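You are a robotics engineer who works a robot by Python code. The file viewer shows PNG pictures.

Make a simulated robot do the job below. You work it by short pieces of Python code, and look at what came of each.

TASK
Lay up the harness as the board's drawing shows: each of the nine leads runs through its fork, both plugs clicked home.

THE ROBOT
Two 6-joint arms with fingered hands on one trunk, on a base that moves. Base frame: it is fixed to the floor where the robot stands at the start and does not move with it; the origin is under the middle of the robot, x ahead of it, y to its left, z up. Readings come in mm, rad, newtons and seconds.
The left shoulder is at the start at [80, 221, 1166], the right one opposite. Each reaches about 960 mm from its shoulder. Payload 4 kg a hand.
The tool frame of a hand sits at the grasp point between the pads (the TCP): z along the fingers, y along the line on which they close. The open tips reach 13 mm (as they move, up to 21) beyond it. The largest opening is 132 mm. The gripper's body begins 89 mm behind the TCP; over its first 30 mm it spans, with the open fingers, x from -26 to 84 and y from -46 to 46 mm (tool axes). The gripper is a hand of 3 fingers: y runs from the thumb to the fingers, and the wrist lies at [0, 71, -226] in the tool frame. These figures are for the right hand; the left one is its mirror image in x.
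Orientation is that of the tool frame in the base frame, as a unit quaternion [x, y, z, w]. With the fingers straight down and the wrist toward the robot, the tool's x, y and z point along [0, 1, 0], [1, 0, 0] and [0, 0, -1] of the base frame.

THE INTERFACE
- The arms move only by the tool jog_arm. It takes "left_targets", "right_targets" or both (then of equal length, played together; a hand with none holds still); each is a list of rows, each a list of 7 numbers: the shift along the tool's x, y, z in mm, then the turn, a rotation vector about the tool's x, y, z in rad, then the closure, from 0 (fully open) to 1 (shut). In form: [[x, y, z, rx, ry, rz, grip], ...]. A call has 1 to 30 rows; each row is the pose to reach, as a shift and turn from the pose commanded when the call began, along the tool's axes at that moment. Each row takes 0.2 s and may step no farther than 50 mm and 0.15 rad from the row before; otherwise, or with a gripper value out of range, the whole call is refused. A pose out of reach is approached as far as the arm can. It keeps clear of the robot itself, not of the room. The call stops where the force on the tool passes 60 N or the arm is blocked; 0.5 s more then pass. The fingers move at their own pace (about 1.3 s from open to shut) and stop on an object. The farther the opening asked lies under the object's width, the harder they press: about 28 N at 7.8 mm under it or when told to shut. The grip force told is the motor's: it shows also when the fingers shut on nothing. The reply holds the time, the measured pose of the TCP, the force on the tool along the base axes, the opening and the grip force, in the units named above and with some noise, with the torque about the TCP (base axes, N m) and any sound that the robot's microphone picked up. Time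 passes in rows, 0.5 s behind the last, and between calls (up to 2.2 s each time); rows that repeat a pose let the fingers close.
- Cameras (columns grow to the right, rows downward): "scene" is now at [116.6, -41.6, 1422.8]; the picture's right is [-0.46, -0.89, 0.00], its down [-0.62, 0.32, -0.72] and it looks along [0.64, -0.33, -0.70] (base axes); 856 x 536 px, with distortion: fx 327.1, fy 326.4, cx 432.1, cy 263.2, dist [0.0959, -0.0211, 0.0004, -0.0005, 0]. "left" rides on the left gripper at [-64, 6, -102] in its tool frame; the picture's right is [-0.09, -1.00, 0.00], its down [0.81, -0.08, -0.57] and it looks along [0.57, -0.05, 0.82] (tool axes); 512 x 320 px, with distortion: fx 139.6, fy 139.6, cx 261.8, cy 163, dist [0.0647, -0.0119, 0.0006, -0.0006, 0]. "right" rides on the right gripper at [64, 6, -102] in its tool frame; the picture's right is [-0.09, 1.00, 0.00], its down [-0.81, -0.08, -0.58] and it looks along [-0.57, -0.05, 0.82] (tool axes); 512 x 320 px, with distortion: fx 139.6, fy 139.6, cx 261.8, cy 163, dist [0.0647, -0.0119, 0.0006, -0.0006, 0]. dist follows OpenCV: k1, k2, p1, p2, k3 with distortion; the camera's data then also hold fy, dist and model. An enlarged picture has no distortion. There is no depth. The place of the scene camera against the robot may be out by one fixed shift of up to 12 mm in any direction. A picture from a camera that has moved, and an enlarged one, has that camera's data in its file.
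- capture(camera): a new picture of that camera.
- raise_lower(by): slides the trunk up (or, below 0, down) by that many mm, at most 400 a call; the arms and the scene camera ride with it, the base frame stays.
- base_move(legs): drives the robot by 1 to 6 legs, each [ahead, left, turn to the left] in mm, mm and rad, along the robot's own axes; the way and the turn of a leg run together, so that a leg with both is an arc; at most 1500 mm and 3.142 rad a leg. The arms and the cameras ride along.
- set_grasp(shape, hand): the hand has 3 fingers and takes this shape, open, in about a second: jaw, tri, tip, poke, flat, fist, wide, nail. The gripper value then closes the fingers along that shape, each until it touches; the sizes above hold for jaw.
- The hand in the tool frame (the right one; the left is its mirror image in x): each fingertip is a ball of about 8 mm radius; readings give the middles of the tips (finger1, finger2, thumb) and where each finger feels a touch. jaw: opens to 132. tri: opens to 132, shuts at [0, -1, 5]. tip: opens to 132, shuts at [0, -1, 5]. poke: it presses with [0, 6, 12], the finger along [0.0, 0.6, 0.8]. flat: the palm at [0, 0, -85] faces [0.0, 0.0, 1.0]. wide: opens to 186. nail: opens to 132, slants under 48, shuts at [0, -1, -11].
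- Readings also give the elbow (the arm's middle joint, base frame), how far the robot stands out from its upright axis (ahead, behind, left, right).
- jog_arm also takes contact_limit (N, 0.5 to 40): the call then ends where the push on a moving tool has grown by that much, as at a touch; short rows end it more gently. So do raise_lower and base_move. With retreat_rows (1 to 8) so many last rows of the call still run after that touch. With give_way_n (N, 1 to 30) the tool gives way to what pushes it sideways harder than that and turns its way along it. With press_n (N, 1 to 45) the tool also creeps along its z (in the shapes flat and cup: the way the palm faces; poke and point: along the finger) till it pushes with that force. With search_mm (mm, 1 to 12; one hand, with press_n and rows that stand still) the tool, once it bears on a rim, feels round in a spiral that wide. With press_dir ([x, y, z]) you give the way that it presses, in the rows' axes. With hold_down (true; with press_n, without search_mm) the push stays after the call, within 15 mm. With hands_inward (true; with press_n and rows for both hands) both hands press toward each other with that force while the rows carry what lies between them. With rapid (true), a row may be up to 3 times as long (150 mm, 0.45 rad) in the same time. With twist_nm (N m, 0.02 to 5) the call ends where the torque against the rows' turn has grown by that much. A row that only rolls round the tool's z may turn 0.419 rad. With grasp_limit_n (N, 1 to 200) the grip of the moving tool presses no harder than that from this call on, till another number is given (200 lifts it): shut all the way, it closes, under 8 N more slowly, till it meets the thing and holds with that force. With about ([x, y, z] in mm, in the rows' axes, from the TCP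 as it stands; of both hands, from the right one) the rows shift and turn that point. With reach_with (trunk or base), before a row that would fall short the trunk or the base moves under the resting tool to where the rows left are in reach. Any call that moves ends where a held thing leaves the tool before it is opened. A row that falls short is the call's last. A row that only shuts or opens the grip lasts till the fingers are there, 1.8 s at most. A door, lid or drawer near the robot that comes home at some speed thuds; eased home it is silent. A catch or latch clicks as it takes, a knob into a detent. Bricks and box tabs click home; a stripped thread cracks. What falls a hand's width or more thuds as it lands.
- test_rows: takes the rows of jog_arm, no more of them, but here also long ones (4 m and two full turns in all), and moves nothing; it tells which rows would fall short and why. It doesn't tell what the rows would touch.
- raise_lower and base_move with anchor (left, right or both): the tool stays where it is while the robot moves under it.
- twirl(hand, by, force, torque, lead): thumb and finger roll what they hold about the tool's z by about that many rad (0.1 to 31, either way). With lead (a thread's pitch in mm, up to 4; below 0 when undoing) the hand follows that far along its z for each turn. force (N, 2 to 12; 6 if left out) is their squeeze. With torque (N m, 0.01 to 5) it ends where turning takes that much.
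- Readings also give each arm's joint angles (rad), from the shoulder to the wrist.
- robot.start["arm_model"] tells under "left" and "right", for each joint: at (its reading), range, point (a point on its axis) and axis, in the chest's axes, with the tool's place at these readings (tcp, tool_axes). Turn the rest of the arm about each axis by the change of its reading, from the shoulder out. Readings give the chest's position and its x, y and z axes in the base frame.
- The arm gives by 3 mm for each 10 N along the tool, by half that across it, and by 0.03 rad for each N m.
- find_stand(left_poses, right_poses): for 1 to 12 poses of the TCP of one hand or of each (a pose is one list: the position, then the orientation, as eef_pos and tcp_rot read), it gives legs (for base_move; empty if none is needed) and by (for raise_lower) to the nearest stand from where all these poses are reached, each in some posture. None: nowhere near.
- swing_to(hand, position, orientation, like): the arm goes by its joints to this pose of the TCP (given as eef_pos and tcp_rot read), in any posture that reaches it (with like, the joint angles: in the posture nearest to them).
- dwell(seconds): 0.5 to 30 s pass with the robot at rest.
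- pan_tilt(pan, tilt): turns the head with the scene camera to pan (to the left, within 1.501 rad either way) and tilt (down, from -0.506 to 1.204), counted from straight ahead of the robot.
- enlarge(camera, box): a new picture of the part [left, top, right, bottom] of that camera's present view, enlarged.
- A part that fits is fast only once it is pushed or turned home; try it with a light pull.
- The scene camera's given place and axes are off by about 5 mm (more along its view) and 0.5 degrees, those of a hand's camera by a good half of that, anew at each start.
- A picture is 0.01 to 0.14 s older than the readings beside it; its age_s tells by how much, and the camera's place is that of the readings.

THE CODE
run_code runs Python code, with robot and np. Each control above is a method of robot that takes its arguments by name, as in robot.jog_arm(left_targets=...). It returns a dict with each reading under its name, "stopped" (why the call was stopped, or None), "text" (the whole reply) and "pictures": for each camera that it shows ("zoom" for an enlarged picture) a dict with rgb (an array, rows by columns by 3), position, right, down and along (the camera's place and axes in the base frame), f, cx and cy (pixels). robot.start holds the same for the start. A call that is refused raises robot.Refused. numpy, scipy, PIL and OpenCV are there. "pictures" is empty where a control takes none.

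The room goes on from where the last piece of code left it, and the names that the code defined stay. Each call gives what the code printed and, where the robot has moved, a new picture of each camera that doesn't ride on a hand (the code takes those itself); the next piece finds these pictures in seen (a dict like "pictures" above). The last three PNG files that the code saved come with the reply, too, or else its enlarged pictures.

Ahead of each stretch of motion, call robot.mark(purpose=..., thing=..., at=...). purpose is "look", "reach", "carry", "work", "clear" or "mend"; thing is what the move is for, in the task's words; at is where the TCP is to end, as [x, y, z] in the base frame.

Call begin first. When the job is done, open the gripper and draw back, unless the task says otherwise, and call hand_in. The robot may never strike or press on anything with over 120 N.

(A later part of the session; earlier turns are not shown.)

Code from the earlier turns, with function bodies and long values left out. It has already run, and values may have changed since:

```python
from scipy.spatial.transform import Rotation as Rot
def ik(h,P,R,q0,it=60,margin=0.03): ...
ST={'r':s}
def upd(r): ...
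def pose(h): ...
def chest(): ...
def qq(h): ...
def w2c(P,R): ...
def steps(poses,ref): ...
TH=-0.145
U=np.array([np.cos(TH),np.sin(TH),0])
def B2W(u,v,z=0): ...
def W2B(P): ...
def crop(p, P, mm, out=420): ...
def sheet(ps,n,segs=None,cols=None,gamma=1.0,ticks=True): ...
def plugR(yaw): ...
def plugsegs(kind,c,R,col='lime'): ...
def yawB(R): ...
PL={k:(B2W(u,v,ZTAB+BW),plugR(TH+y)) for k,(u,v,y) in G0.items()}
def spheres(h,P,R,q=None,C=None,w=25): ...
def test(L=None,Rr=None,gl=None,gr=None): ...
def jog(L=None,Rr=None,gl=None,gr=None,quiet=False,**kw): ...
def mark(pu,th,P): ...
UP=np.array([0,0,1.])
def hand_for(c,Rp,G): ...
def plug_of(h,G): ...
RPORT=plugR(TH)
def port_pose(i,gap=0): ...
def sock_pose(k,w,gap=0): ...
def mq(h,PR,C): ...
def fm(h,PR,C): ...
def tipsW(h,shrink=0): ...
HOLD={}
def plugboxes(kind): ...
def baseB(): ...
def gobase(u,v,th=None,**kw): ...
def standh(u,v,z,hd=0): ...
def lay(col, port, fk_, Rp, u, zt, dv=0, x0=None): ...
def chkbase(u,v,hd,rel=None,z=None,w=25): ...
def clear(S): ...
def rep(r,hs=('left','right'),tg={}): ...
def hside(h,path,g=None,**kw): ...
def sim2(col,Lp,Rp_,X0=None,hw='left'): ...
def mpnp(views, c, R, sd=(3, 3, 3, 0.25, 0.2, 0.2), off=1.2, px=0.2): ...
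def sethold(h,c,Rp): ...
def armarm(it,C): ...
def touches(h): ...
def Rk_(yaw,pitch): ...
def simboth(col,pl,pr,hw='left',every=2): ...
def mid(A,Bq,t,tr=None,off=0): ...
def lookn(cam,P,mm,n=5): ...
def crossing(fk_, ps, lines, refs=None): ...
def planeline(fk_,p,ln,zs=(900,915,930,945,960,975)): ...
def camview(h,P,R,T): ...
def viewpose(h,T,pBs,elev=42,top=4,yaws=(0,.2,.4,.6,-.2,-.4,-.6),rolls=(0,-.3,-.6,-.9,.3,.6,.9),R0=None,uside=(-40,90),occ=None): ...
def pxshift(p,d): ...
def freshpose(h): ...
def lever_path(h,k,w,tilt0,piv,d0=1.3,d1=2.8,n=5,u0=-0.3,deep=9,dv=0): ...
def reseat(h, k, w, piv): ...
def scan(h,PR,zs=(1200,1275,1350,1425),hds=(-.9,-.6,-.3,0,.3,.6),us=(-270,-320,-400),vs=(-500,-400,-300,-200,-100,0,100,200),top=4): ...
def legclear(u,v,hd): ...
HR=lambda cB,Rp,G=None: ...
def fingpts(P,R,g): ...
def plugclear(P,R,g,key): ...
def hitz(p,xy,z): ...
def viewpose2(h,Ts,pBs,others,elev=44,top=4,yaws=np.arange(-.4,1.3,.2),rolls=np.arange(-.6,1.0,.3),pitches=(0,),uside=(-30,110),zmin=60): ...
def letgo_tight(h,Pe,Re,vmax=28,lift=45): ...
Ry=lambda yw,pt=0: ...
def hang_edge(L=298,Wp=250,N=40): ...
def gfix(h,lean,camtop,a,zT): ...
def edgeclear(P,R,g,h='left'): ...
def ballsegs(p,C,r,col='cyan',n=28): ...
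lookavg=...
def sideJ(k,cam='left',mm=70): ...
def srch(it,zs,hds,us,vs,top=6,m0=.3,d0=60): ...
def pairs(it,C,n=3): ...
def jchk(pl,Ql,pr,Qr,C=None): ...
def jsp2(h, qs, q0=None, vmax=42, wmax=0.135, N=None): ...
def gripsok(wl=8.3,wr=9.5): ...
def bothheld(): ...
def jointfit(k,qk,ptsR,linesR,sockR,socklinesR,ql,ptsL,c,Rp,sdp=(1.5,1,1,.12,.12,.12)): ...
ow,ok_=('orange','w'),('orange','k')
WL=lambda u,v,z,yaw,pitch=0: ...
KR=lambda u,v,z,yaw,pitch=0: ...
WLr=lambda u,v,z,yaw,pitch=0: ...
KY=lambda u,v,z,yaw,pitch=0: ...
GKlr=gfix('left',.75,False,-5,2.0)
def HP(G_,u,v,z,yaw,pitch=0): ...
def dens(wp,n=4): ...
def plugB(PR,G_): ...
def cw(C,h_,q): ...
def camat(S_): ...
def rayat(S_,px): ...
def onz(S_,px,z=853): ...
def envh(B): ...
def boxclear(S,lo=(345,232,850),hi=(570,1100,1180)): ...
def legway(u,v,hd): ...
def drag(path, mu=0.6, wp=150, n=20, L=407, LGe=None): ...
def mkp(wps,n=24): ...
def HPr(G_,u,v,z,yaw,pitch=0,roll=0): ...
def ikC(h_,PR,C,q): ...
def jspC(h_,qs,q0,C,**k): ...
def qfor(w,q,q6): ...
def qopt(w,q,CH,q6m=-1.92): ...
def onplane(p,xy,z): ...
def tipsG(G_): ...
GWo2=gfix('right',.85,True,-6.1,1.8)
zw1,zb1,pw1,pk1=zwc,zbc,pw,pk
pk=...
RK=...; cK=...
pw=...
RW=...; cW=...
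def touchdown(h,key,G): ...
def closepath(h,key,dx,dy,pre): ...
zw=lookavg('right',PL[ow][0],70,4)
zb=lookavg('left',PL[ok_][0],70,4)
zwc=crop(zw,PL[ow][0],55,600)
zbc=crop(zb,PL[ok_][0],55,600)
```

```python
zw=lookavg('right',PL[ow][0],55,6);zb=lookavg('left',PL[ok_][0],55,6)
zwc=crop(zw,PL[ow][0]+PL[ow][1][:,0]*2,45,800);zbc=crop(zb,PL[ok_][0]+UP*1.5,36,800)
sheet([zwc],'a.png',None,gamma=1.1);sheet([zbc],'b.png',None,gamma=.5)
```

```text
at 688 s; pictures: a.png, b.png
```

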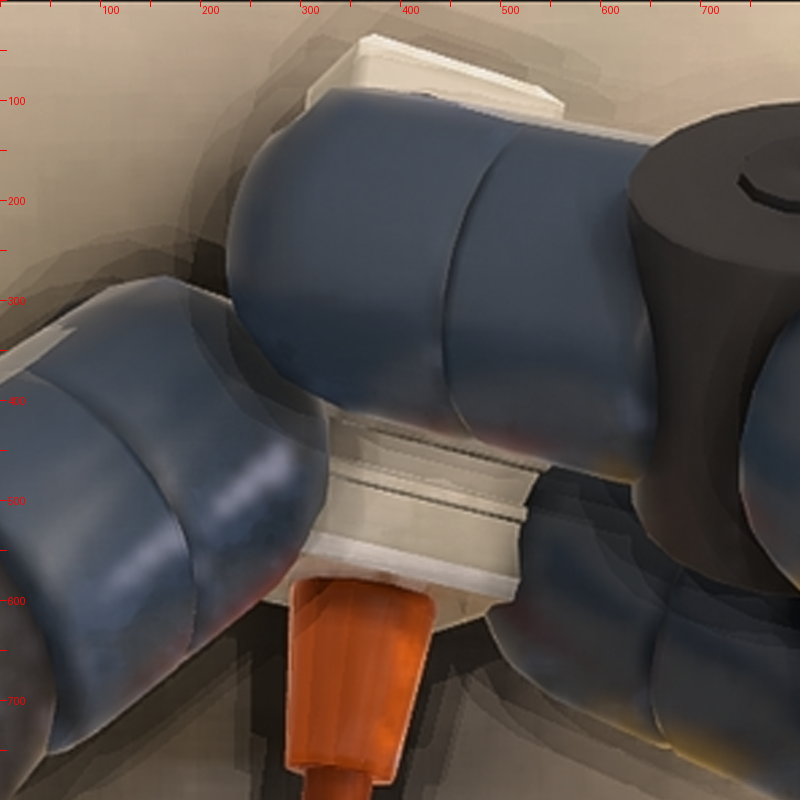

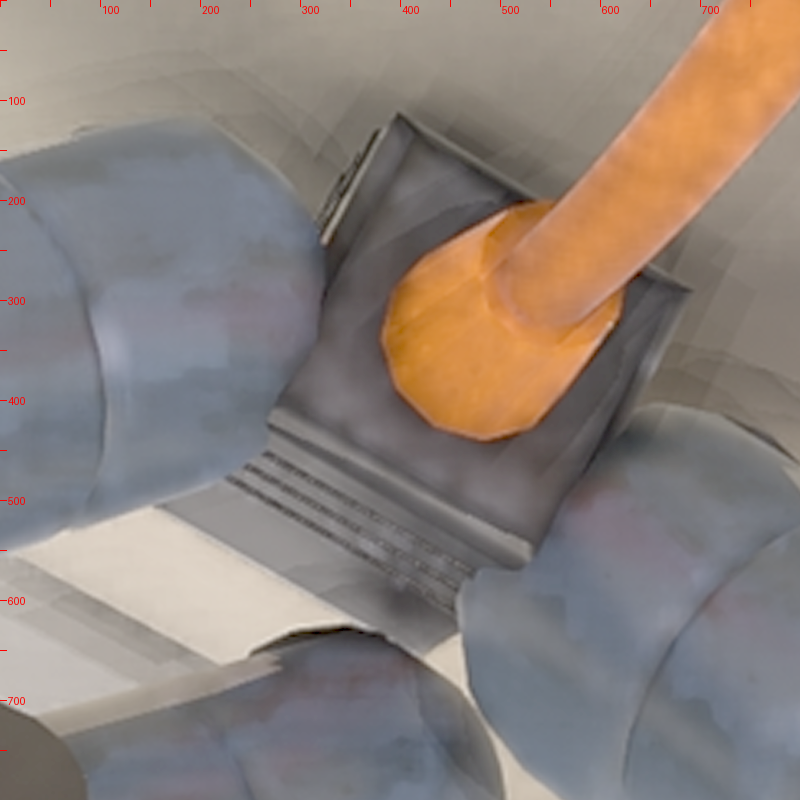

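```python
pk=[((-10,-7.25,-7.25),(393,116)),((-10,7.25,-7.25),(694,291)),((-10,-7.25,7.25),(262,424)),((-10,7.25,7.25),(531,570)),((11,7.25,7.25),(425,652))]
cK,RK=mpnp([(zbc,pk,[((11,-7.25,7.25),(11,7.25,7.25),[(160,508),(300,584)])])],*PL[ok_],sd=(1.5,2,3,.15,.15,.1));sethold('left',cK,RK);touches('left')
pw=[((-9.7,7.25,7.25),(296,533)),((-9.7,-7.25,7.25),(521,582)),((19.6,6.35,3.4),(370,38)),((19.6,-6.35,3.4),(566,103))]
cW,RW=mpnp([(zwc,pw,[((-11,7.25,-7.25),(-11,-7.25,-7.25),[(270,600),(440,632)])])],*PL[ow],sd=(2,2,1.5,.15,.15,.1));sethold('right',cW,RW);touches('right')
sheet([zwc],'a.png',plugsegs(ow[1],cW,RW),gamma=1.1);sheet([zbc],'b.png',plugsegs(ok_[1],cK,RK),gamma=.5)
```

```text
pnp d [1.6 0.9 0.7] [0.006, 0.058, 0.043] off [] sd [1.04 0.25 0.42 0.02 0.01 0.02] res [ 0.2  0.2 -0.2 -0.2 -0.6 -0.4  1.   0.4 -0.  -0.1 -0.1  0. ]
tips [[-5.5, -13.9, 4.0], [5.4, 5.4, 17.9], [-4.4, 11.8, 4.6]]
left contacts on plug [[-5.4, -8.7, 4.2], [7.1, 4.6, 7.3], [-5.4, 6.6, 3.7]]
pnp d [ 2.2 -0.  -2.5] [0.12, -0.071, 0.028] off [] sd [0.28 0.31 0.74 0.03 0.02 0.01] res [-0.2 -0.1  0.6  0.5 -0.  -0.1 -0.1  0.   0.3 -0.1]
tips [[4.0, 10.7, 19.6], [-7.4, -10.6, 8.0], [-6.7, 16.0, 5.7]]
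right contacts on plug [[5.9, 9.3, 8.2], [-6.7, -5.2, 8.4], [-7.0, 9.4, 5.3]]
at 688 s; pictures: a.png, b.png
```

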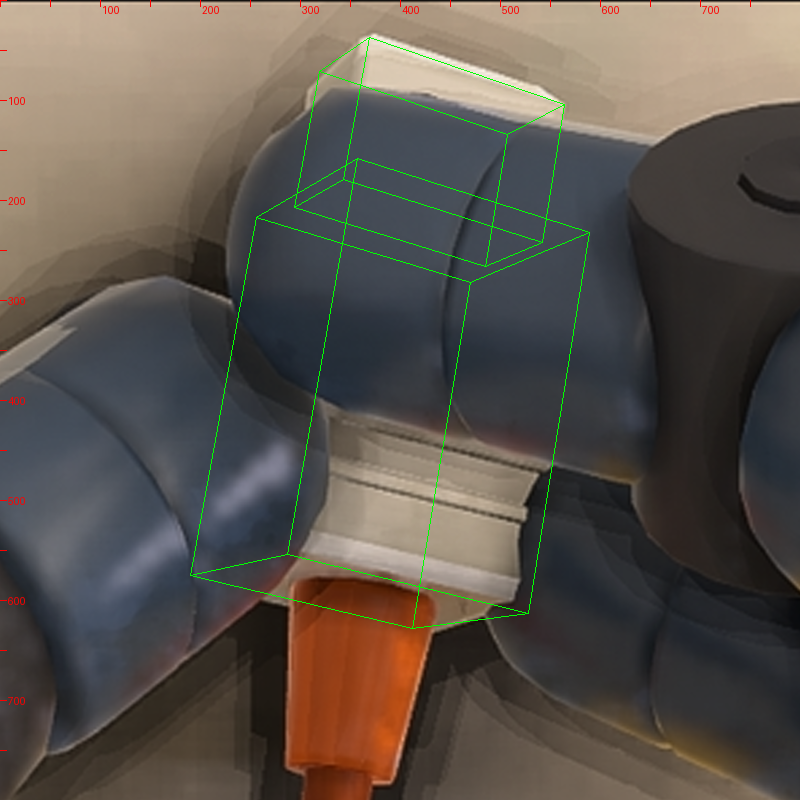

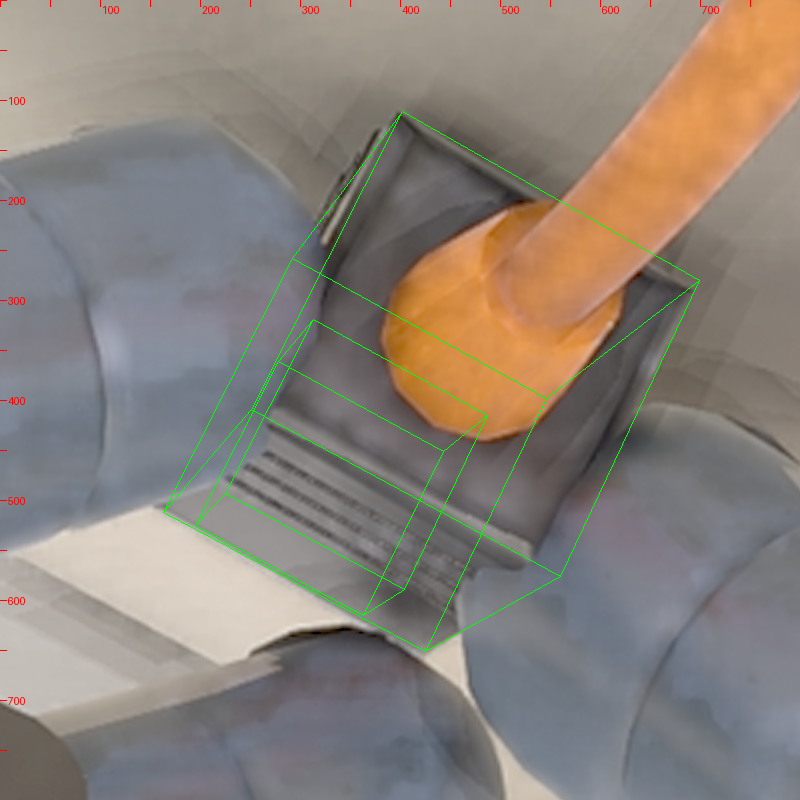

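```python
print(plugboxes(ow[1]))
pw=[((19.6,6.35,3.4),(368,40)),((19.6,-6.35,3.4),(566,103)),((19.6,6.35,-3.4),(308,92))]
lw=[((-9.7,7.25,7.25),(-9.7,-7.25,7.25),[(310,536),(515,580)]),((-9.7,7.25,-7.25),(-9.7,-7.25,-7.25),[(268,600)])]
cW,RW=mpnp([(zwc,pw+[((-21,0,0),(338,775))][:0],lw)],*PL[ow],sd=(2,2,.7,.06,.06,.1));sethold('right',cW,RW);touches('right')
sheet([zwc],'a.png',plugsegs(ow[1],cW,RW),gamma=1.1)
```

```text
[[(-11, 11), (-7.3, 7.3), (-7.3, 7.3)], [(11, 19.5), (-6.4, 6.4), (-3.5, 3.5)]]
pnp d [ 0.6 -0.3  1.1] [0.106, 0.021, 0.068] off [] sd [0.29 0.44 0.75 0.04 0.01 0.02] res [-0.2  0.3 -0.1  0.1  0.4 -0.1 -0.   0.   0.2]
tips [[4.2, 10.1, 16.5], [-6.8, -10.6, 3.5], [-5.0, 15.9, 1.6]]
right contacts on plug [[7.1, 8.8, 5.3], [-5.9, -5.3, 4.1], [-5.4, 9.4, 1.2]]
at 688 s; pictures: a.png
```

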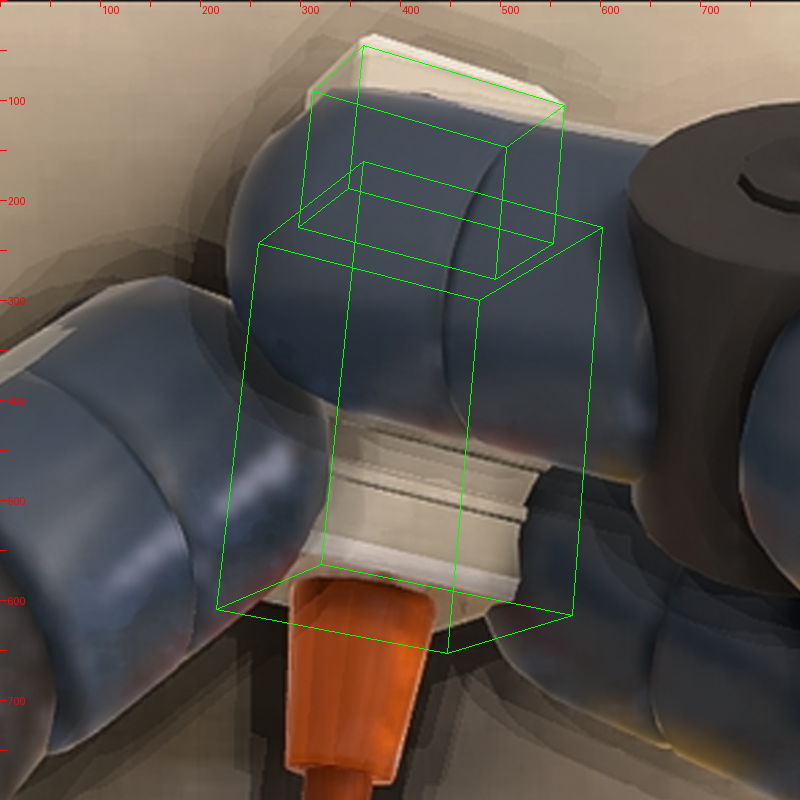

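```python
lw2=lw[:1]+[((-11,0,0),(-21,0,0),[(363,610),(339,770)])]
cW,RW=mpnp([(zwc,pw,lw2)],*PL[ow],sd=(2,2,.7,.06,.06,.1));sethold('right',cW,RW);touches('right')
sheet([zwc],'a.png',plugsegs(ow[1],cW,RW),gamma=1.1)
GW_,GK_=HOLD['right'],HOLD['left']
Rk=Rk_(.15,.9);A_=lay('orange',6,'B',Rk,10,945);print(W2B(A_[0]).round(),A_[1:3]);A2=lay('orange',6,'B',Rk,-5,885);print(W2B(A2[0]).round(),A2[1:3])
it=[('left',hand_for(A_[0]-U*10,Rk,GK_)),('right',hand_for(*port_pose(6,0),GW_)),('left',hand_for(A2[0],Rk,GK_)),('left',hand_for(*sock_pose('J5',-U,0),GK_)),('left',hand_for(*sock_pose('J5',-U,60),GK_)),('right',hand_for(port_pose(6,30)[0]+UP*120,RPORT,GW_))]
_lc=legclear
o=srch(it,(1400,1450,1500,1550),(.4,.55,.7,.85),(-420,-380,-340,-300),(-850,-900,-950,-1000,-1050),top=0,m0=.45,d0=60)
for a in [a for a in o if legclear(a[1],a[2],a[4])>=135][:14]: print(a,legclear(a[1],a[2],a[4]))
```

```text
pnp d [0.9 0.4 0.3] [0.046, 0.004, 0.023] off [] sd [0.29 0.23 0.68 0.04 0.01 0.01] res [-0.4  0.1 -0.1  0.2  0.6 -0.3  0.1 -0.1  0.   0.1]
tips [[3.7, 8.7, 17.9], [-6.6, -11.7, 3.9], [-6.0, 14.9, 3.5]]
right contacts on plug [[6.5, 8.1, 6.6], [-5.9, -6.4, 4.7], [-6.1, 8.4, 2.7]]
[  10. -721. 1069.] ((0.3, 944.4, 21.0), 159)
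[  -5. -722.  979.] ((-0.0, 885.1, 23.0), -86)
224
(np.float64(0.93), -420, -950, 1550, 0.85, [0.43, 0.57, 0.65, 0.42, 0.52, 0.53], 96) 272
(np.float64(0.88), -420, -1000, 1550, 0.85, [0.39, 0.5, 0.6, 0.53, 0.62, 0.6], 110) 239
(np.float64(0.88), -380, -950, 1550, 0.85, [0.39, 0.54, 0.61, 0.43, 0.52, 0.44], 105) 242
(np.float64(0.87), -420, -950, 1550, 0.7, [0.41, 0.51, 0.63, 0.39, 0.49, 0.61], 103) 245
(np.float64(0.85), -380, -950, 1550, 0.7, [0.38, 0.55, 0.61, 0.39, 0.49, 0.51], 111) 219
(np.float64(0.82), -420, -1000, 1550, 0.7, [0.37, 0.43, 0.58, 0.51, 0.6, 0.68], 114) 207
(np.float64(0.81), -420, -950, 1550, 0.55, [0.4, 0.42, 0.62, 0.37, 0.47, 0.7], 107) 212
(np.float64(0.8), -340, -950, 1550, 0.7, [0.36, 0.53, 0.59, 0.38, 0.48, 0.43], 119) 194
(np.float64(0.8), -420, -1050, 1550, 0.85, [0.36, 0.42, 0.56, 0.64, 0.72, 0.68], 121) 206
(np.float64(0.79), -420, -900, 1500, 0.85, [0.36, 0.56, 0.57, 0.4, 0.53, 0.49], 86) 305
(np.float64(0.79), -380, -950, 1550, 0.55, [0.38, 0.49, 0.61, 0.36, 0.45, 0.6], 114) 187
(np.float64(0.78), -380, -1000, 1550, 0.85, [0.35, 0.54, 0.56, 0.55, 0.64, 0.51], 118) 209
(np.float64(0.77), -340, -950, 1550, 0.85, [0.36, 0.44, 0.59, 0.43, 0.52, 0.35], 113) 212
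(np.float64(0.76), -300, -950, 1550, 0.7, [0.35, 0.43, 0.59, 0.37, 0.46, 0.34], 128) 168
at 688 s; pictures: a.png
```

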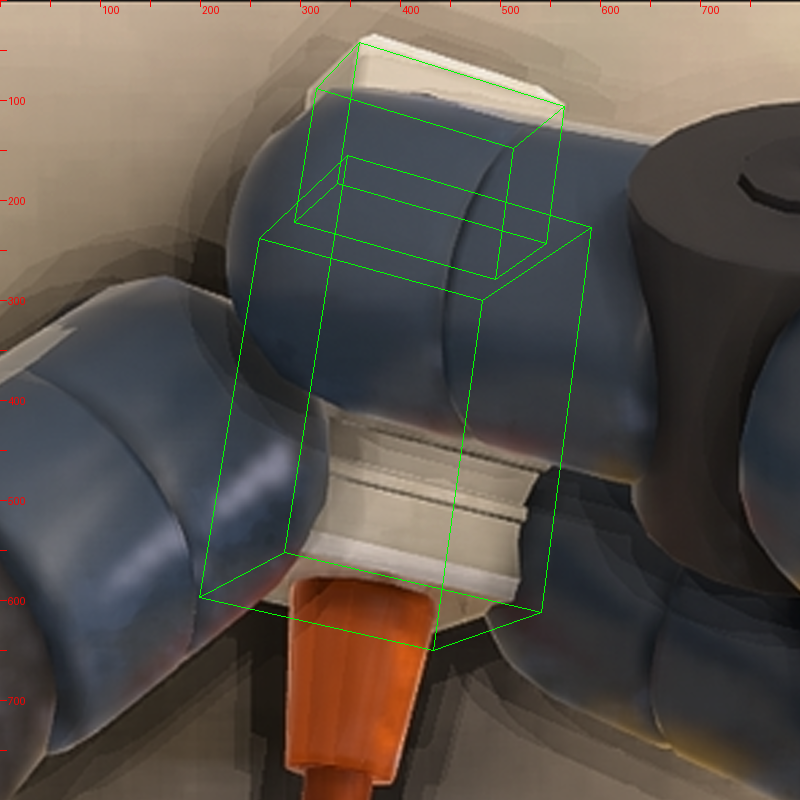

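```python
def holdpics(n='a.png',sz=500,seg=True):
    ps=[];sg=[]
    for h_,k,gm in(('right',ow,1.1),('left',ok_,.55)):
        if h_ not in HOLD: continue
        freshpose(h_);c,Rp=plug_of(h_,HOLD[h_]);z=lookavg(h_,c,55,4);p=crop(z,c+Rp[:,0]*(2 if h_=='right' else 0),45,sz);HP_[h_]=p;q=dict(p);q['rgb']=(255*(p['rgb']/255.)**gm).astype(np.uint8);ps.append(q);sg+=plugsegs(k[1],c,Rp);touches(h_)
    sheet(ps,n,sg if seg else None)
HP_={}
holdpics('b.png',600)
mark('carry','orange lead',pose('right')[0]+UP*250)
r=upd(robot.raise_lower(by=30));rep(r);holdpics('a.png',600)
```

```text
right contacts on plug [[6.5, 8.1, 6.6], [-5.9, -6.4, 4.7], [-6.1, 8.4, 2.7]]
left contacts on plug [[-5.4, -8.7, 4.2], [7.1, 4.6, 7.3], [-5.4, 6.6, 3.7]]
t 689.5 stopped  ['left_touch: [[-9.4, 8.6, 5.2], -, [-1.1, -4.6, 2.5]]', 'right_touch: [-, [-8.3, 10.0, 5.7], [-1.5, -4.2, 3.1]]', 'stops so far: 1']
  left [ 617.2 -102.7  899.7] F(uvz) [ 0.9  0.1 -0.3] w 8.1 g 22.0
  right [ 485.5 -421.1  900.1] F(uvz) [ 0.4 -0.6 -0.3] w 7.1 g 19.4
right contacts on plug [[-4.3, -7.3, 4.5], [-4.8, 8.6, 4.7]]
left contacts on plug [[-5.1, -8.1, 3.0], [-4.1, 7.5, 5.4]]
at 689 s; pictures: scene, b.png, a.png
```

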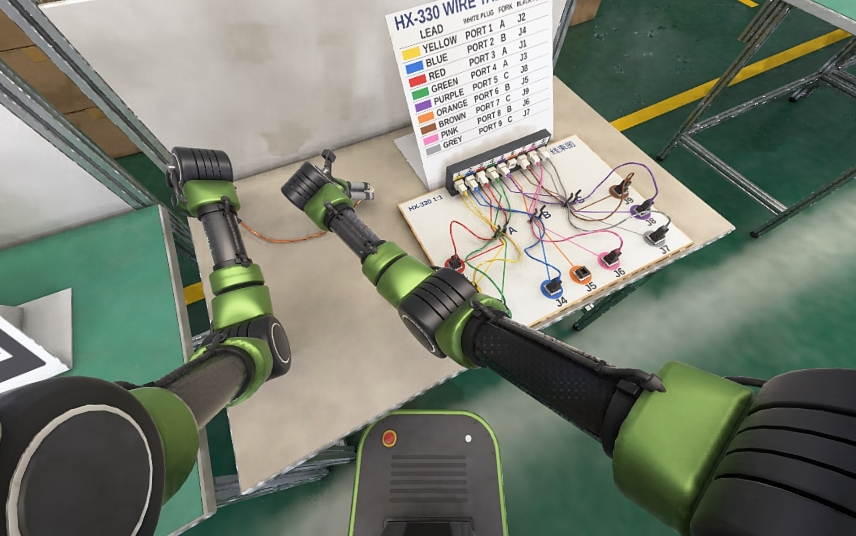

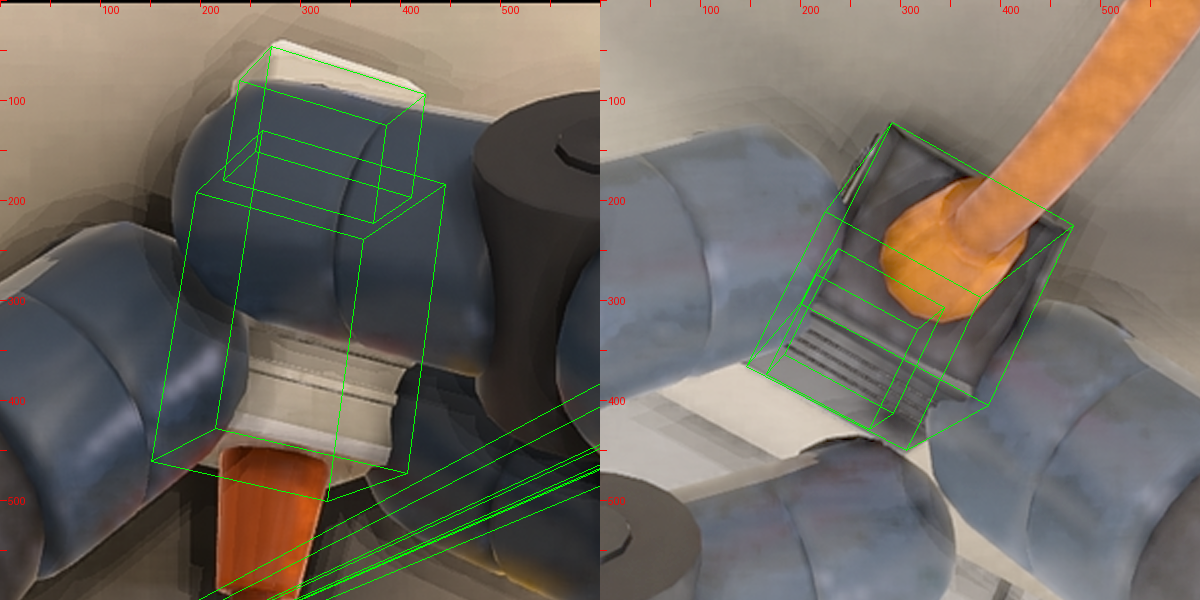

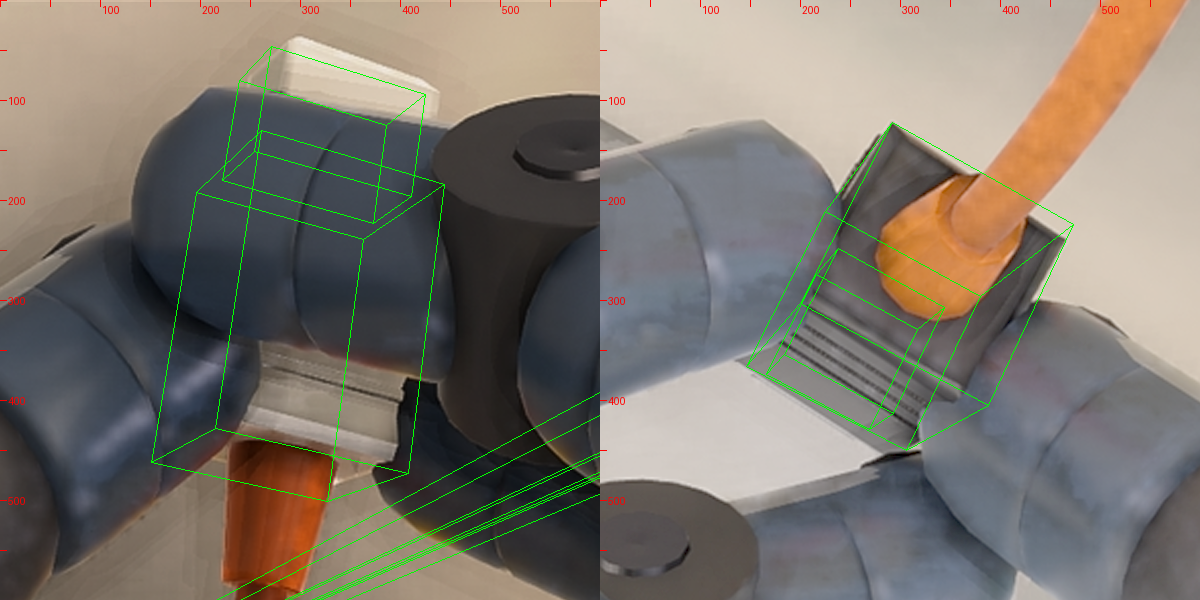

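```python
print([l for l in r['text'].split('\n') if 'trunk' in l],chest()[0])
b=baseB();hd0=ST['r']['robot x, y, heading'][2]-TH
CB=standh(-400,-975,1550,.8);C4=standh(b[0],b[1],1550,hd0)
def rel2(PR,Ca,Cb): P_=Ca[1].T@(PR[0]-Ca[0]);return Cb[0]+Cb[1]@P_,Cb[1]@Ca[1].T@PR[1]
def now_at(h_,C_): return rel2(pose(h_),chest(),C_)
Rc=HP(GW_,372,-808,1062,0,0);Lc=hand_for(B2W(-22,-735,1092),Rk_(.15,.8),GK_)
print(fm('right',Rc,CB),fm('left',Lc,CB),armarm([('left',Lc),('right',Rc)],CB),sim2('orange',Lc,Rc,hw='right')[1:])
R1,L1=rel2(Rc,CB,C4),rel2(Lc,CB,C4);R0,L0=now_at('right',C4),now_at('left',C4)
print(plugB(R0,GW_),plugB(L0,GK_),plugB(R1,GW_),plugB(L1,GK_),sim2('orange',L0,R0,hw='right')[1:])
Ls=[L0];Rs=[R0]
for t in np.linspace(0,1,7):
    a=mid(L0,L1,t);c=mid(R0,R1,t);print(round(t,2),fm('left',a,C4),fm('right',c,C4),round(armarm([('left',a),('right',c)],C4)),sim2('orange',a,c,hw='right')[1:],plugB(a,GK_),plugB(c,GW_)[:3],clear(spheres('right',*c,mq('right',c,C4),C4)).min().round())
```

```text
['trunk travel left (down, up): [-583.0, 257.0]'] [ 195.2 -140.3 1329.4]
0.62 [0.3, 0.2, 1.6, 0.2, -1.2, 1.4] 0.24 [-0.7, 0.3, 1.8, 0.5, -1.8, 2.2] 100.80060600777685 (-97, 1020)
[ 484.   -431.   1111.     -1.06    0.      0.05] [ 621.   -109.   1110.      0.08    0.06    0.01] [ 182.   -949.   1062.     -1.27    0.      0.  ] [ 137.   -551.   1092.      2.02    0.8     0.  ] (9, 1040)
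0.0 0.43 [0.4, 0.4, 1.5, -0.6, -1.6, -0.9] 0.56 [-0.8, 0.8, 0.9, -0.4, -1.0, 2.4] 70 (9, 1040) [ 621.   -109.   1110.      0.08    0.06    0.01] [ 484. -431. 1111.] 233.0
0.17 0.04 [0.2, 0.3, 1.7, -0.6, -2.0, -0.6] 0.76 [-0.7, 0.6, 1.2, -0.3, -1.1, 2.2] 77 (-33, 1029) [ 541.   -183.   1107.      0.37    0.16   -0.1 ] [ 434. -518. 1103.] 224.0
0.33 -0.27 [-0.0, 0.3, 1.8, -0.4, -2.3, -0.1] 0.78 [-0.5, 0.4, 1.5, -0.2, -1.2, 2.1] 91 (-68, 1020) [ 460.   -256.   1104.      0.67    0.28   -0.17] [ 383. -604. 1095.] 216.0
0.5 -0.42 [-0.2, 0.3, 1.8, -0.1, -2.4, 0.6] 0.67 [-0.3, 0.3, 1.6, -0.1, -1.2, 2.0] 111 (-100, 1013) [ 379.   -330.   1101.      0.96    0.42   -0.21] [ 333. -690. 1087.] 207.0
0.67 -0.33 [-0.3, 0.3, 1.8, 0.3, -2.3, 1.3] 0.60 [-0.1, 0.2, 1.7, -0.0, -1.2, 1.8] 114 (-127, 1009) [ 299.   -404.   1098.      1.27    0.56   -0.2 ] [ 282. -776. 1078.] 199.0
0.83 -0.08 [-0.5, 0.3, 1.8, 0.5, -2.1, 1.8] 0.58 [0.1, 0.2, 1.7, 0.1, -1.2, 1.6] 126 (-140, 1007) [ 218.   -477.   1095.      1.62    0.7    -0.13] [ 232. -863. 1070.] 157.0
1.0 0.24 [-0.7, 0.3, 1.8, 0.5, -1.8, 2.2] 0.62 [0.3, 0.2, 1.6, 0.2, -1.2, 1.4] 101 (-97, 1020) [ 137.   -551.   1092.      2.02    0.8    -0.  ] [ 182. -949. 1062.] 155.0
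at 689 s; pictures: none, as the robot has not moved
```

```python
Lc=hand_for(B2W(-22,-735,1080),Rk_(.15,.9),GK_);L1=rel2(Lc,CB,C4);print(fm('left',Lc,CB),sim2('orange',Lc,Rc,hw='right')[1:])
qL1,qR1=mq('left',L1,C4),mq('right',R1,C4)
def plan4(off=0):
    ql0=ik('left',*w2c(*pose('left')),qq('left'),margin=0)[0];qr0=ik('right',*w2c(*pose('right')),qq('right'),margin=0)[0]
    qm=(ql0+qL1)/2+off
    pl,Ql=jspC('left',[qm,qL1],ql0,C4,wmax=.135,vmax=40);pr,Qr=jspC('right',[qR1],qr0,C4,N=len(pl));return pl,Ql,pr,Qr
for off in(0,np.array([0,.12,0,-.1,0,-.1,0])):
    pl,Ql,pr,Qr=plan4(off);print(len(pl),steps(pl,L0),steps(pr,R0));jchk(pl,Ql,pr,Qr,C4);simboth('orange',pl,pr,hw='right',every=3)
    for i in range(0,len(pl),4): print(plugB(pl[i],GK_),plugB(pr[i],GW_),Ql[i].round(1),clear(spheres('left',*pl[i],Ql[i],C4)).min().round())
print(legway(-400,-975,.8));chkbase(-400,-975,.8,rel={'left':(CB[1].T@(Lc[0]-CB[0]),CB[1].T@Lc[1]),'right':(CB[1].T@(Rc[0]-CB[0]),CB[1].T@Rc[1])},z=1550)
```

```text
0.35 [-0.7, 0.2, 1.9, 0.5, -1.7, 2.1] (-109, 1019)
23 (np.float64(37.68471592651967), 0.1271556020001044) (np.float64(29.561546962262522), 0.01664545786550707)
arm-arm 71@0 left clear 144@20 right clear 108@12
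lead (row,tension,low z) [(0, 5, 1037), (3, -26, 1026), (6, -62, 1018), (9, -102, 1013), (12, -137, 1010), (15, -163, 1010), (18, -189, 1005), (21, -133, 1013)]
[ 623.   -123.   1113.      0.09    0.03   -0.03] [ 483.   -443.   1110.     -1.07    0.      0.05] [ 0.3  0.4  0.   1.5 -0.6 -1.6 -0.9] 233.0
[ 618.   -253.   1134.      0.3    -0.06   -0.45] [ 469.   -551.   1093.     -1.12    0.02    0.01] [ 0.2  0.4  0.   1.6 -0.4 -1.6 -0.3] 243.0
[ 565.   -369.   1141.      0.55    0.12   -0.85] [ 434.   -663.   1078.     -1.17    0.03   -0.01] [-0.   0.3  0.   1.7 -0.2 -1.6  0.3] 245.0
[ 466.   -462.   1124.      0.77    0.52   -1.01] [ 378.   -767.   1066.     -1.21    0.04   -0.02] [-0.3  0.3  0.   1.7  0.1 -1.6  0.9] 230.0
[ 331.   -523.   1096.      1.15    0.89   -0.8 ] [ 304.   -858.   1060.     -1.24    0.04   -0.02] [-0.4  0.2  0.   1.8  0.3 -1.6  1.5] 211.0
[ 182.   -549.   1080.      1.84    0.95   -0.17] [ 211.   -931.   1060.     -1.27    0.01   -0.  ] [-0.6  0.2  0.   1.9  0.5 -1.7  2. ] 144.0
23 (np.float64(37.66889897511181), 0.1271204929598424) (np.float64(29.561546962262522), 0.01664545786550707)
arm-arm 61@12 left clear 147@20 right clear 108@12
lead (row,tension,low z) [(0, 3, 1037), (3, -35, 1025), (6, -80, 1017), (9, -129, 1015), (12, -164, 1016), (15, -180, 1013), (18, -200, 1004), (21, -135, 1012)]
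[ 623.   -124.   1112.      0.1     0.04   -0.03] [ 483.   -443.   1110.     -1.07    0.      0.05] [ 0.3  0.4  0.   1.5 -0.6 -1.6 -0.9] 233.0
[ 621.   -259.   1132.      0.34   -0.     -0.44] [ 469.   -551.   1093.     -1.12    0.02    0.01] [ 0.2  0.4  0.   1.5 -0.4 -1.7 -0.3] 242.0
[ 571.  -388.  1147.     0.6    0.2   -0.8] [ 434.   -663.   1078.     -1.17    0.03   -0.01] [-0.1  0.4  0.   1.6 -0.1 -1.7  0.3] 252.0
[ 470.   -492.   1141.      0.84    0.57   -0.94] [ 378.   -767.   1066.     -1.21    0.04   -0.02] [-0.3  0.4  0.   1.6  0.1 -1.7  1. ] 249.0
[ 331.   -543.   1109.      1.22    0.88   -0.71] [ 304.   -858.   1060.     -1.24    0.04   -0.02] [-0.5  0.3  0.   1.7  0.3 -1.7  1.5] 224.0
[ 181.   -553.   1083.      1.84    0.94   -0.16] [ 211.   -931.   1060.     -1.27    0.01   -0.  ] [-0.6  0.2  0.   1.8  0.5 -1.7  2. ] 147.0
[(-203, -259, 106), (-253, -303, 152), (-298, -351, 190), (-338, -404, 232), (-371, -461, 282), (-399, -522, 336), (-420, -585, 393), (-434, -649, 415), (-441, -715, 382), (-441, -781, 348), (-434, -847, 312), (-421, -912, 273), (-400, -975, 233)]
(106, -203)
base way {'left': (143, 1, 0.35, [-26.0, -740.0, 1089.0]), 'right': (143, 2, 0.62, [367.0, -802.0, 1071.0])}
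at 689 s; pictures: none, as the robot has not moved
```

```python
mark('carry','orange lead',R1[0])
r=upd(robot.raise_lower(by=1550-chest()[0][2]));rep(r)
if not r['stopped']:
    holdpics('b.png',600);C4=chest();pl,Ql,pr,Qr=plan4(0);print(test(pl,pr))
```

```text
t 692.6 stopped  ['left_touch: [[-9.0, 8.2, 4.5], -, [-1.6, -4.5, 2.1]]', 'right_touch: [-, [-8.8, 9.6, 4.9], [-1.4, -4.5, 3.3]]', 'stops so far: 1']
  left [ 616.1 -102.9 1119.6] F(uvz) [-0.9 -0.5 -1.1] w 7.7 g 22.4
  right [ 483.8 -421.8 1119.2] F(uvz) [ 0.9 -0.1 -0.3] w 6.4 g 21.8
right contacts on plug [[-5.3, -7.1, 4.5], [-4.7, 8.9, 4.5]]
left contacts on plug [[-5.4, -7.5, 3.6], [-4.7, 7.3, 5.4]]
test: every row is in reach
True
at 693 s; pictures: scene, b.png
```

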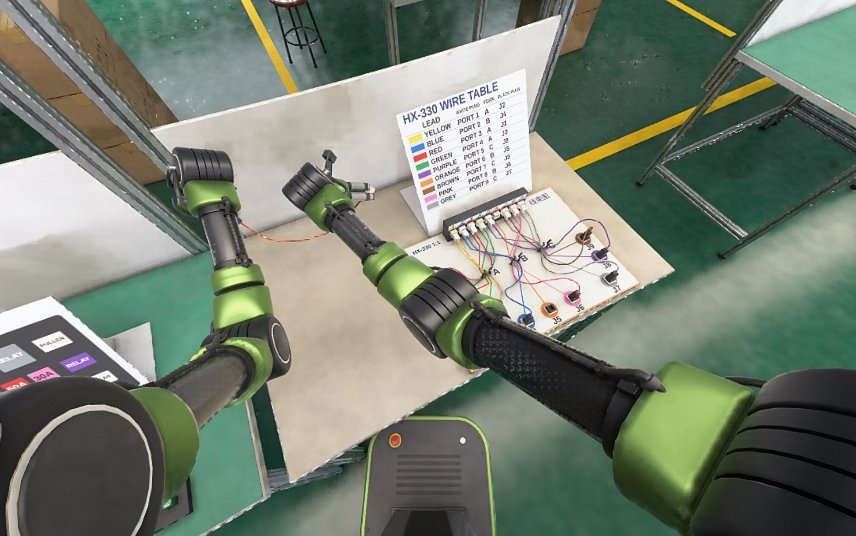

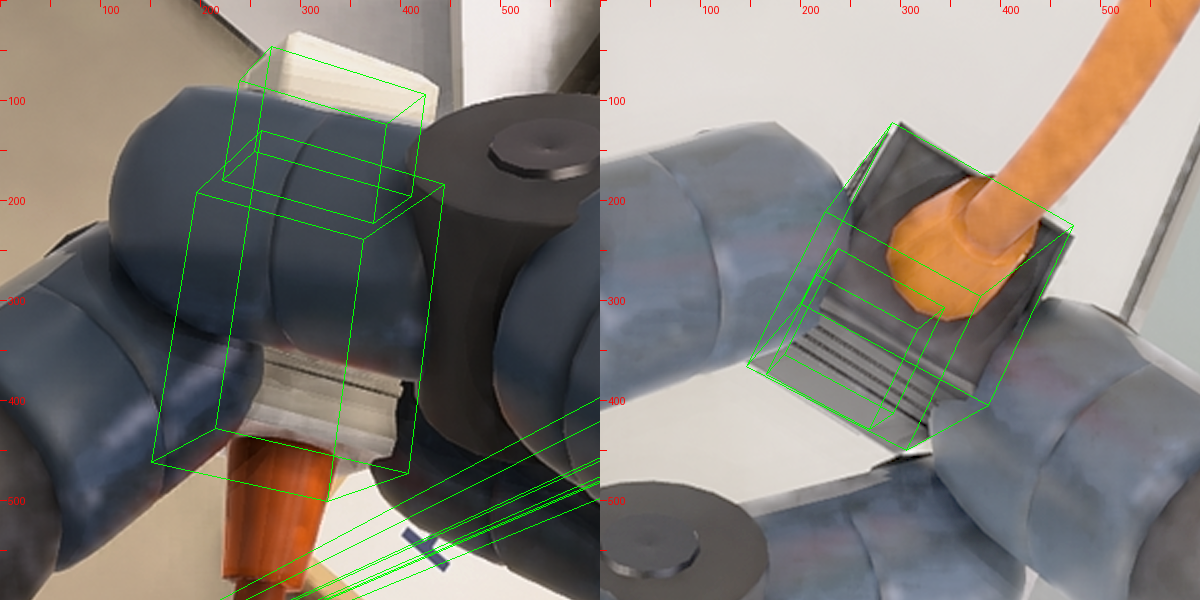

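```python
mark('carry','orange lead',pr[-1][0]);r=jog(pl,pr);print(qq('left').round(2),qq('right').round(2));holdpics('b.png',600,False)
chkbase(-400,-975,.8)
```

```text
t 698.7 stopped  ['left_touch: [[-9.4, 8.6, 4.3], -, [-1.9, -5.8, 2.6]]', 'right_touch: [-, [-8.8, 9.2, 5.0], [-1.4, -5.4, 3.3]]', 'stops so far: 1']
  left [ 129.8 -546.3 1093. ] F(uvz) [ 0.1 -0.4 -0.3] w 7.1 g 22.0 miss [-2.2 -0.3  1. ] 0.005
  right [ 185.9 -941.2 1075.3] F(uvz) [0.7 0.  0. ] w 5.8 g 22.0 miss [-0.5 -1.1  0.9] 0.005
[-0.67  0.18  0.    1.89  0.52 -1.66  2.11] [ 0.26  0.22  0.    1.62  0.18 -1.16  1.44]
right contacts on plug [[-5.3, -6.7, 4.3], [-4.8, 9.7, 4.1]]
left contacts on plug [[-5.8, -8.0, 3.7], [-4.8, 8.3, 4.4]]
base way {'left': (144, 1, 0.35, [-30.0, -739.0, 1090.0]), 'right': (145, 1, 0.62, [366.0, -800.0, 1074.0])}
at 699 s; pictures: scene, b.png
```

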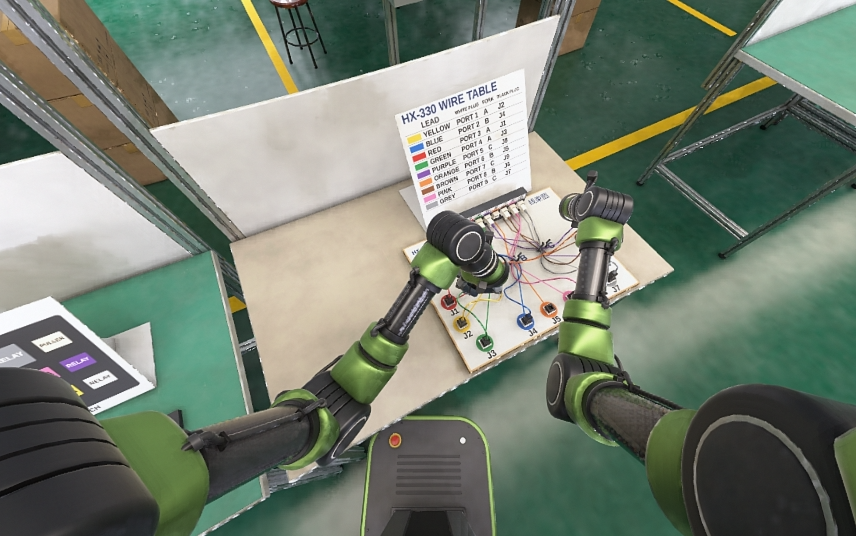

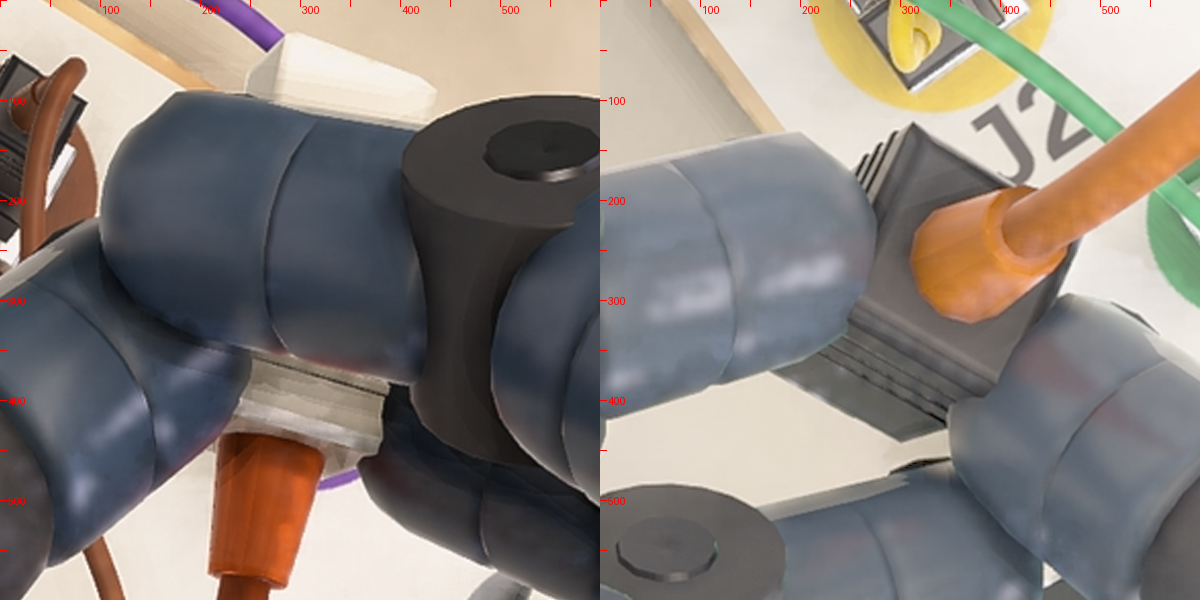

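```python
for h in('left','right'):
    t=np.array(ST['r'][h+'_fingertips']);print(h,t.tolist(),[np.linalg.norm(t[i]-t[2]).round(1) for i in(0,1)]);sethold(h,*plug_of(h,HOLD[h]))
c,Rp=plug_of('right',HOLD['right']);zwc=crop(lookavg('right',c,55,5),c+Rp[:,0]*2,45,800)
c,Rp=plug_of('left',HOLD['left']);zbc=crop(lookavg('left',c,55,5),c,36,800)
sheet([zwc],'a.png',None,gamma=1.4);sheet([zbc],'b.png',None,gamma=.6)
```

```text
left [[-11.9, 11.5, 3.5], [11.5, -2.2, -0.5], [0.5, -10.8, 2.5]] [np.float64(25.5), np.float64(14.3)]
tips [[-7.5, -11.5, 3.7], [2.6, 10.6, 16.3], [-4.2, 13.8, 4.2]]
right [[12.0, -2.0, 0.5], [-12.1, 13.3, 4.8], [0.0, -10.3, 2.8]] [np.float64(14.8), np.float64(26.6)]
tips [[2.2, 13.0, 15.9], [-6.7, -11.8, 4.0], [-5.3, 14.8, 3.3]]
at 699 s; pictures: a.png, b.png
```

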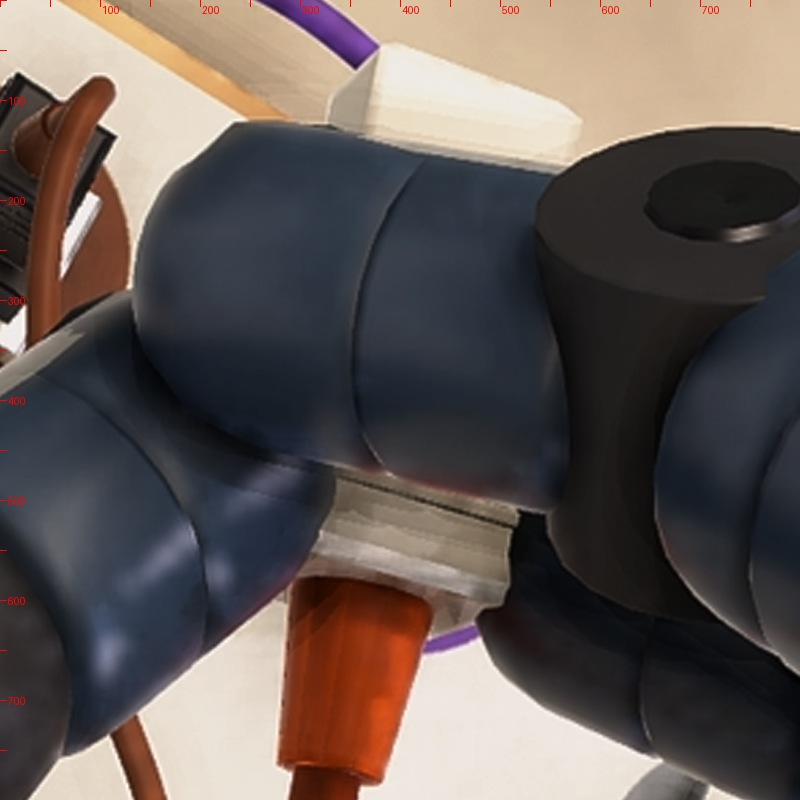

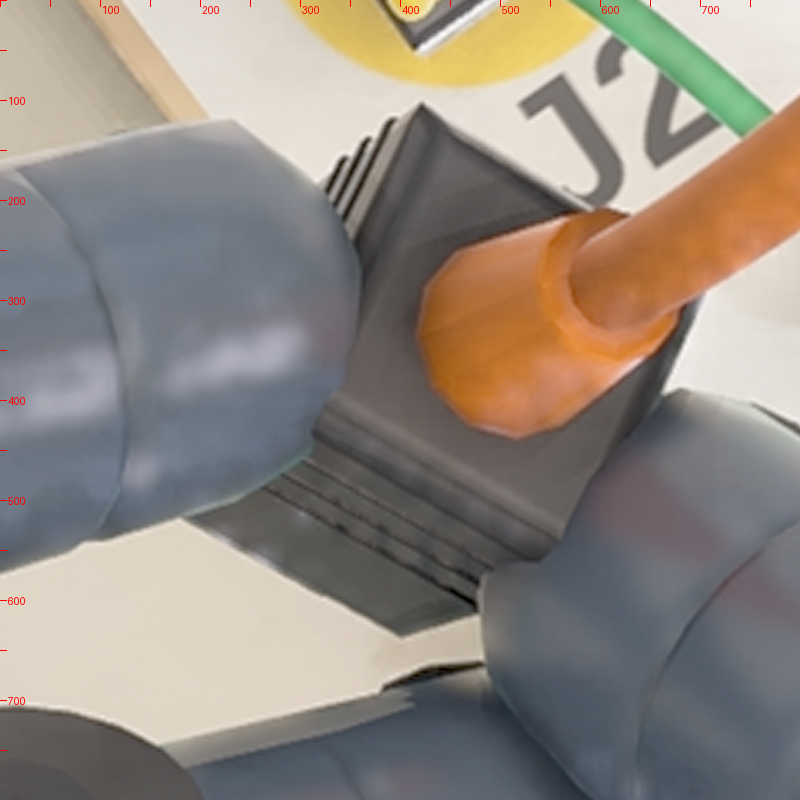

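```python
pk=[((-10,-7.25,-7.25),(417,106)),((11,7.25,7.25),(401,637))]
lk=[((11,-7.25,7.25),(11,7.25,7.25),[(187,519),(300,583)]),((-10,-7.25,7.25),(-10,7.25,7.25),[(318,431),(540,558)]),((-10,7.25,-7.25),(-10,7.25,7.25),[(699,308),(662,392)]),((-10,-7.25,-7.25),(-10,7.25,-7.25),[(585,205)]),((-10,7.25,7.25),(11,7.25,7.25),[(475,612)]),((-10,-7.25,-7.25),(-10,-7.25,7.25),[(358,232)])]
cK,RK=mpnp([(zbc,pk,lk)],*plug_of('left',HOLD['left']),sd=(1.2,2,2,.15,.15,.2));sethold('left',cK,RK);touches('left')
pw=[((19.6,6.35,3.4),(381,45)),((19.6,-6.35,3.4),(581,118)),((19.6,6.35,-3.4),(328,98))]
lw2=[((-9.7,7.25,7.25),(-9.7,-7.25,7.25),[(320,528),(505,580)]),((-11,0,0),(-21,0,0),[(360,610),(331,770)])]
cW,RW=mpnp([(zwc,pw,lw2)],*plug_of('right',HOLD['right']),sd=(2,2,.7,.06,.08,.1));sethold('right',cW,RW);touches('right')
sheet([zwc],'a.png',plugsegs(ow[1],cW,RW),gamma=1.4);sheet([zbc],'b.png',plugsegs(ok_[1],cK,RK),gamma=.6)
tz=min(t[0] for t in [(RK.T@(t-cK)) for t,_ in tipsW('left')]);print(tz)
if tz>-8:
    mark('carry','orange lead',Rc[0]);gobase(-400,-975,TH+.8);holdpics('c.png',600,False)
```

```text
pnp d [-0.9  0.3 -0.4] [-0.011, -0.019, -0.096] off [] sd [0.76 0.17 0.25 0.02 0.01 0.01] res [ 0.2 -0.   0.   0.  -0.   0.  -0.   0.  -0.1 -0.1 -0.   0.   0.1]
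tips [[-5.3, -12.4, 4.0], [2.9, 10.5, 16.7], [-4.5, 13.1, 4.8]]
left contacts on plug [[-3.9, -8.7, 4.0], [-4.5, 7.5, 4.9]]
pnp d [0.8 0.2 0.3] [0.006, 0.02, -0.047] off [] sd [0.29 0.26 0.68 0.03 0.01 0.01] res [-0.2  0.1 -0.2  0.1  0.4 -0.2  0.1 -0.   0.1  0. ]
tips [[0.4, 13.0, 15.5], [-7.0, -12.3, 3.6], [-6.9, 14.3, 2.7]]
right contacts on plug [[-5.8, -7.1, 3.9], [-6.2, 9.3, 3.6]]
-5.27604912534161
t 703.2 stopped  ['left_touch: [[-9.4, 7.9, 3.0], -, [-1.9, -5.0, 3.3]]', 'right_touch: [-, [-9.2, 8.9, 4.7], [-2.0, -5.7, 2.9]]', 'stops so far: 1', 'cut short: leg 1']
  left [ -27.2 -726.3 1093.5] F(uvz) [-0.8 -0.3 -0.8] w 6.8 g 22.1
  right [ 368.5 -779.4 1074.8] F(uvz) [-0.7 -0.9 -1.2] w 5.8 g 22.0
base [-396.16 -971.65] 0.8210000000000001
right contacts on plug [[-6.4, -7.0, 3.7], [-6.9, 9.3, 3.3]]
left contacts on plug [[-5.1, -8.1, 4.7], [-3.8, 6.8, 4.7]]
at 703 s; pictures: scene, a.png, b.png, c.png
```

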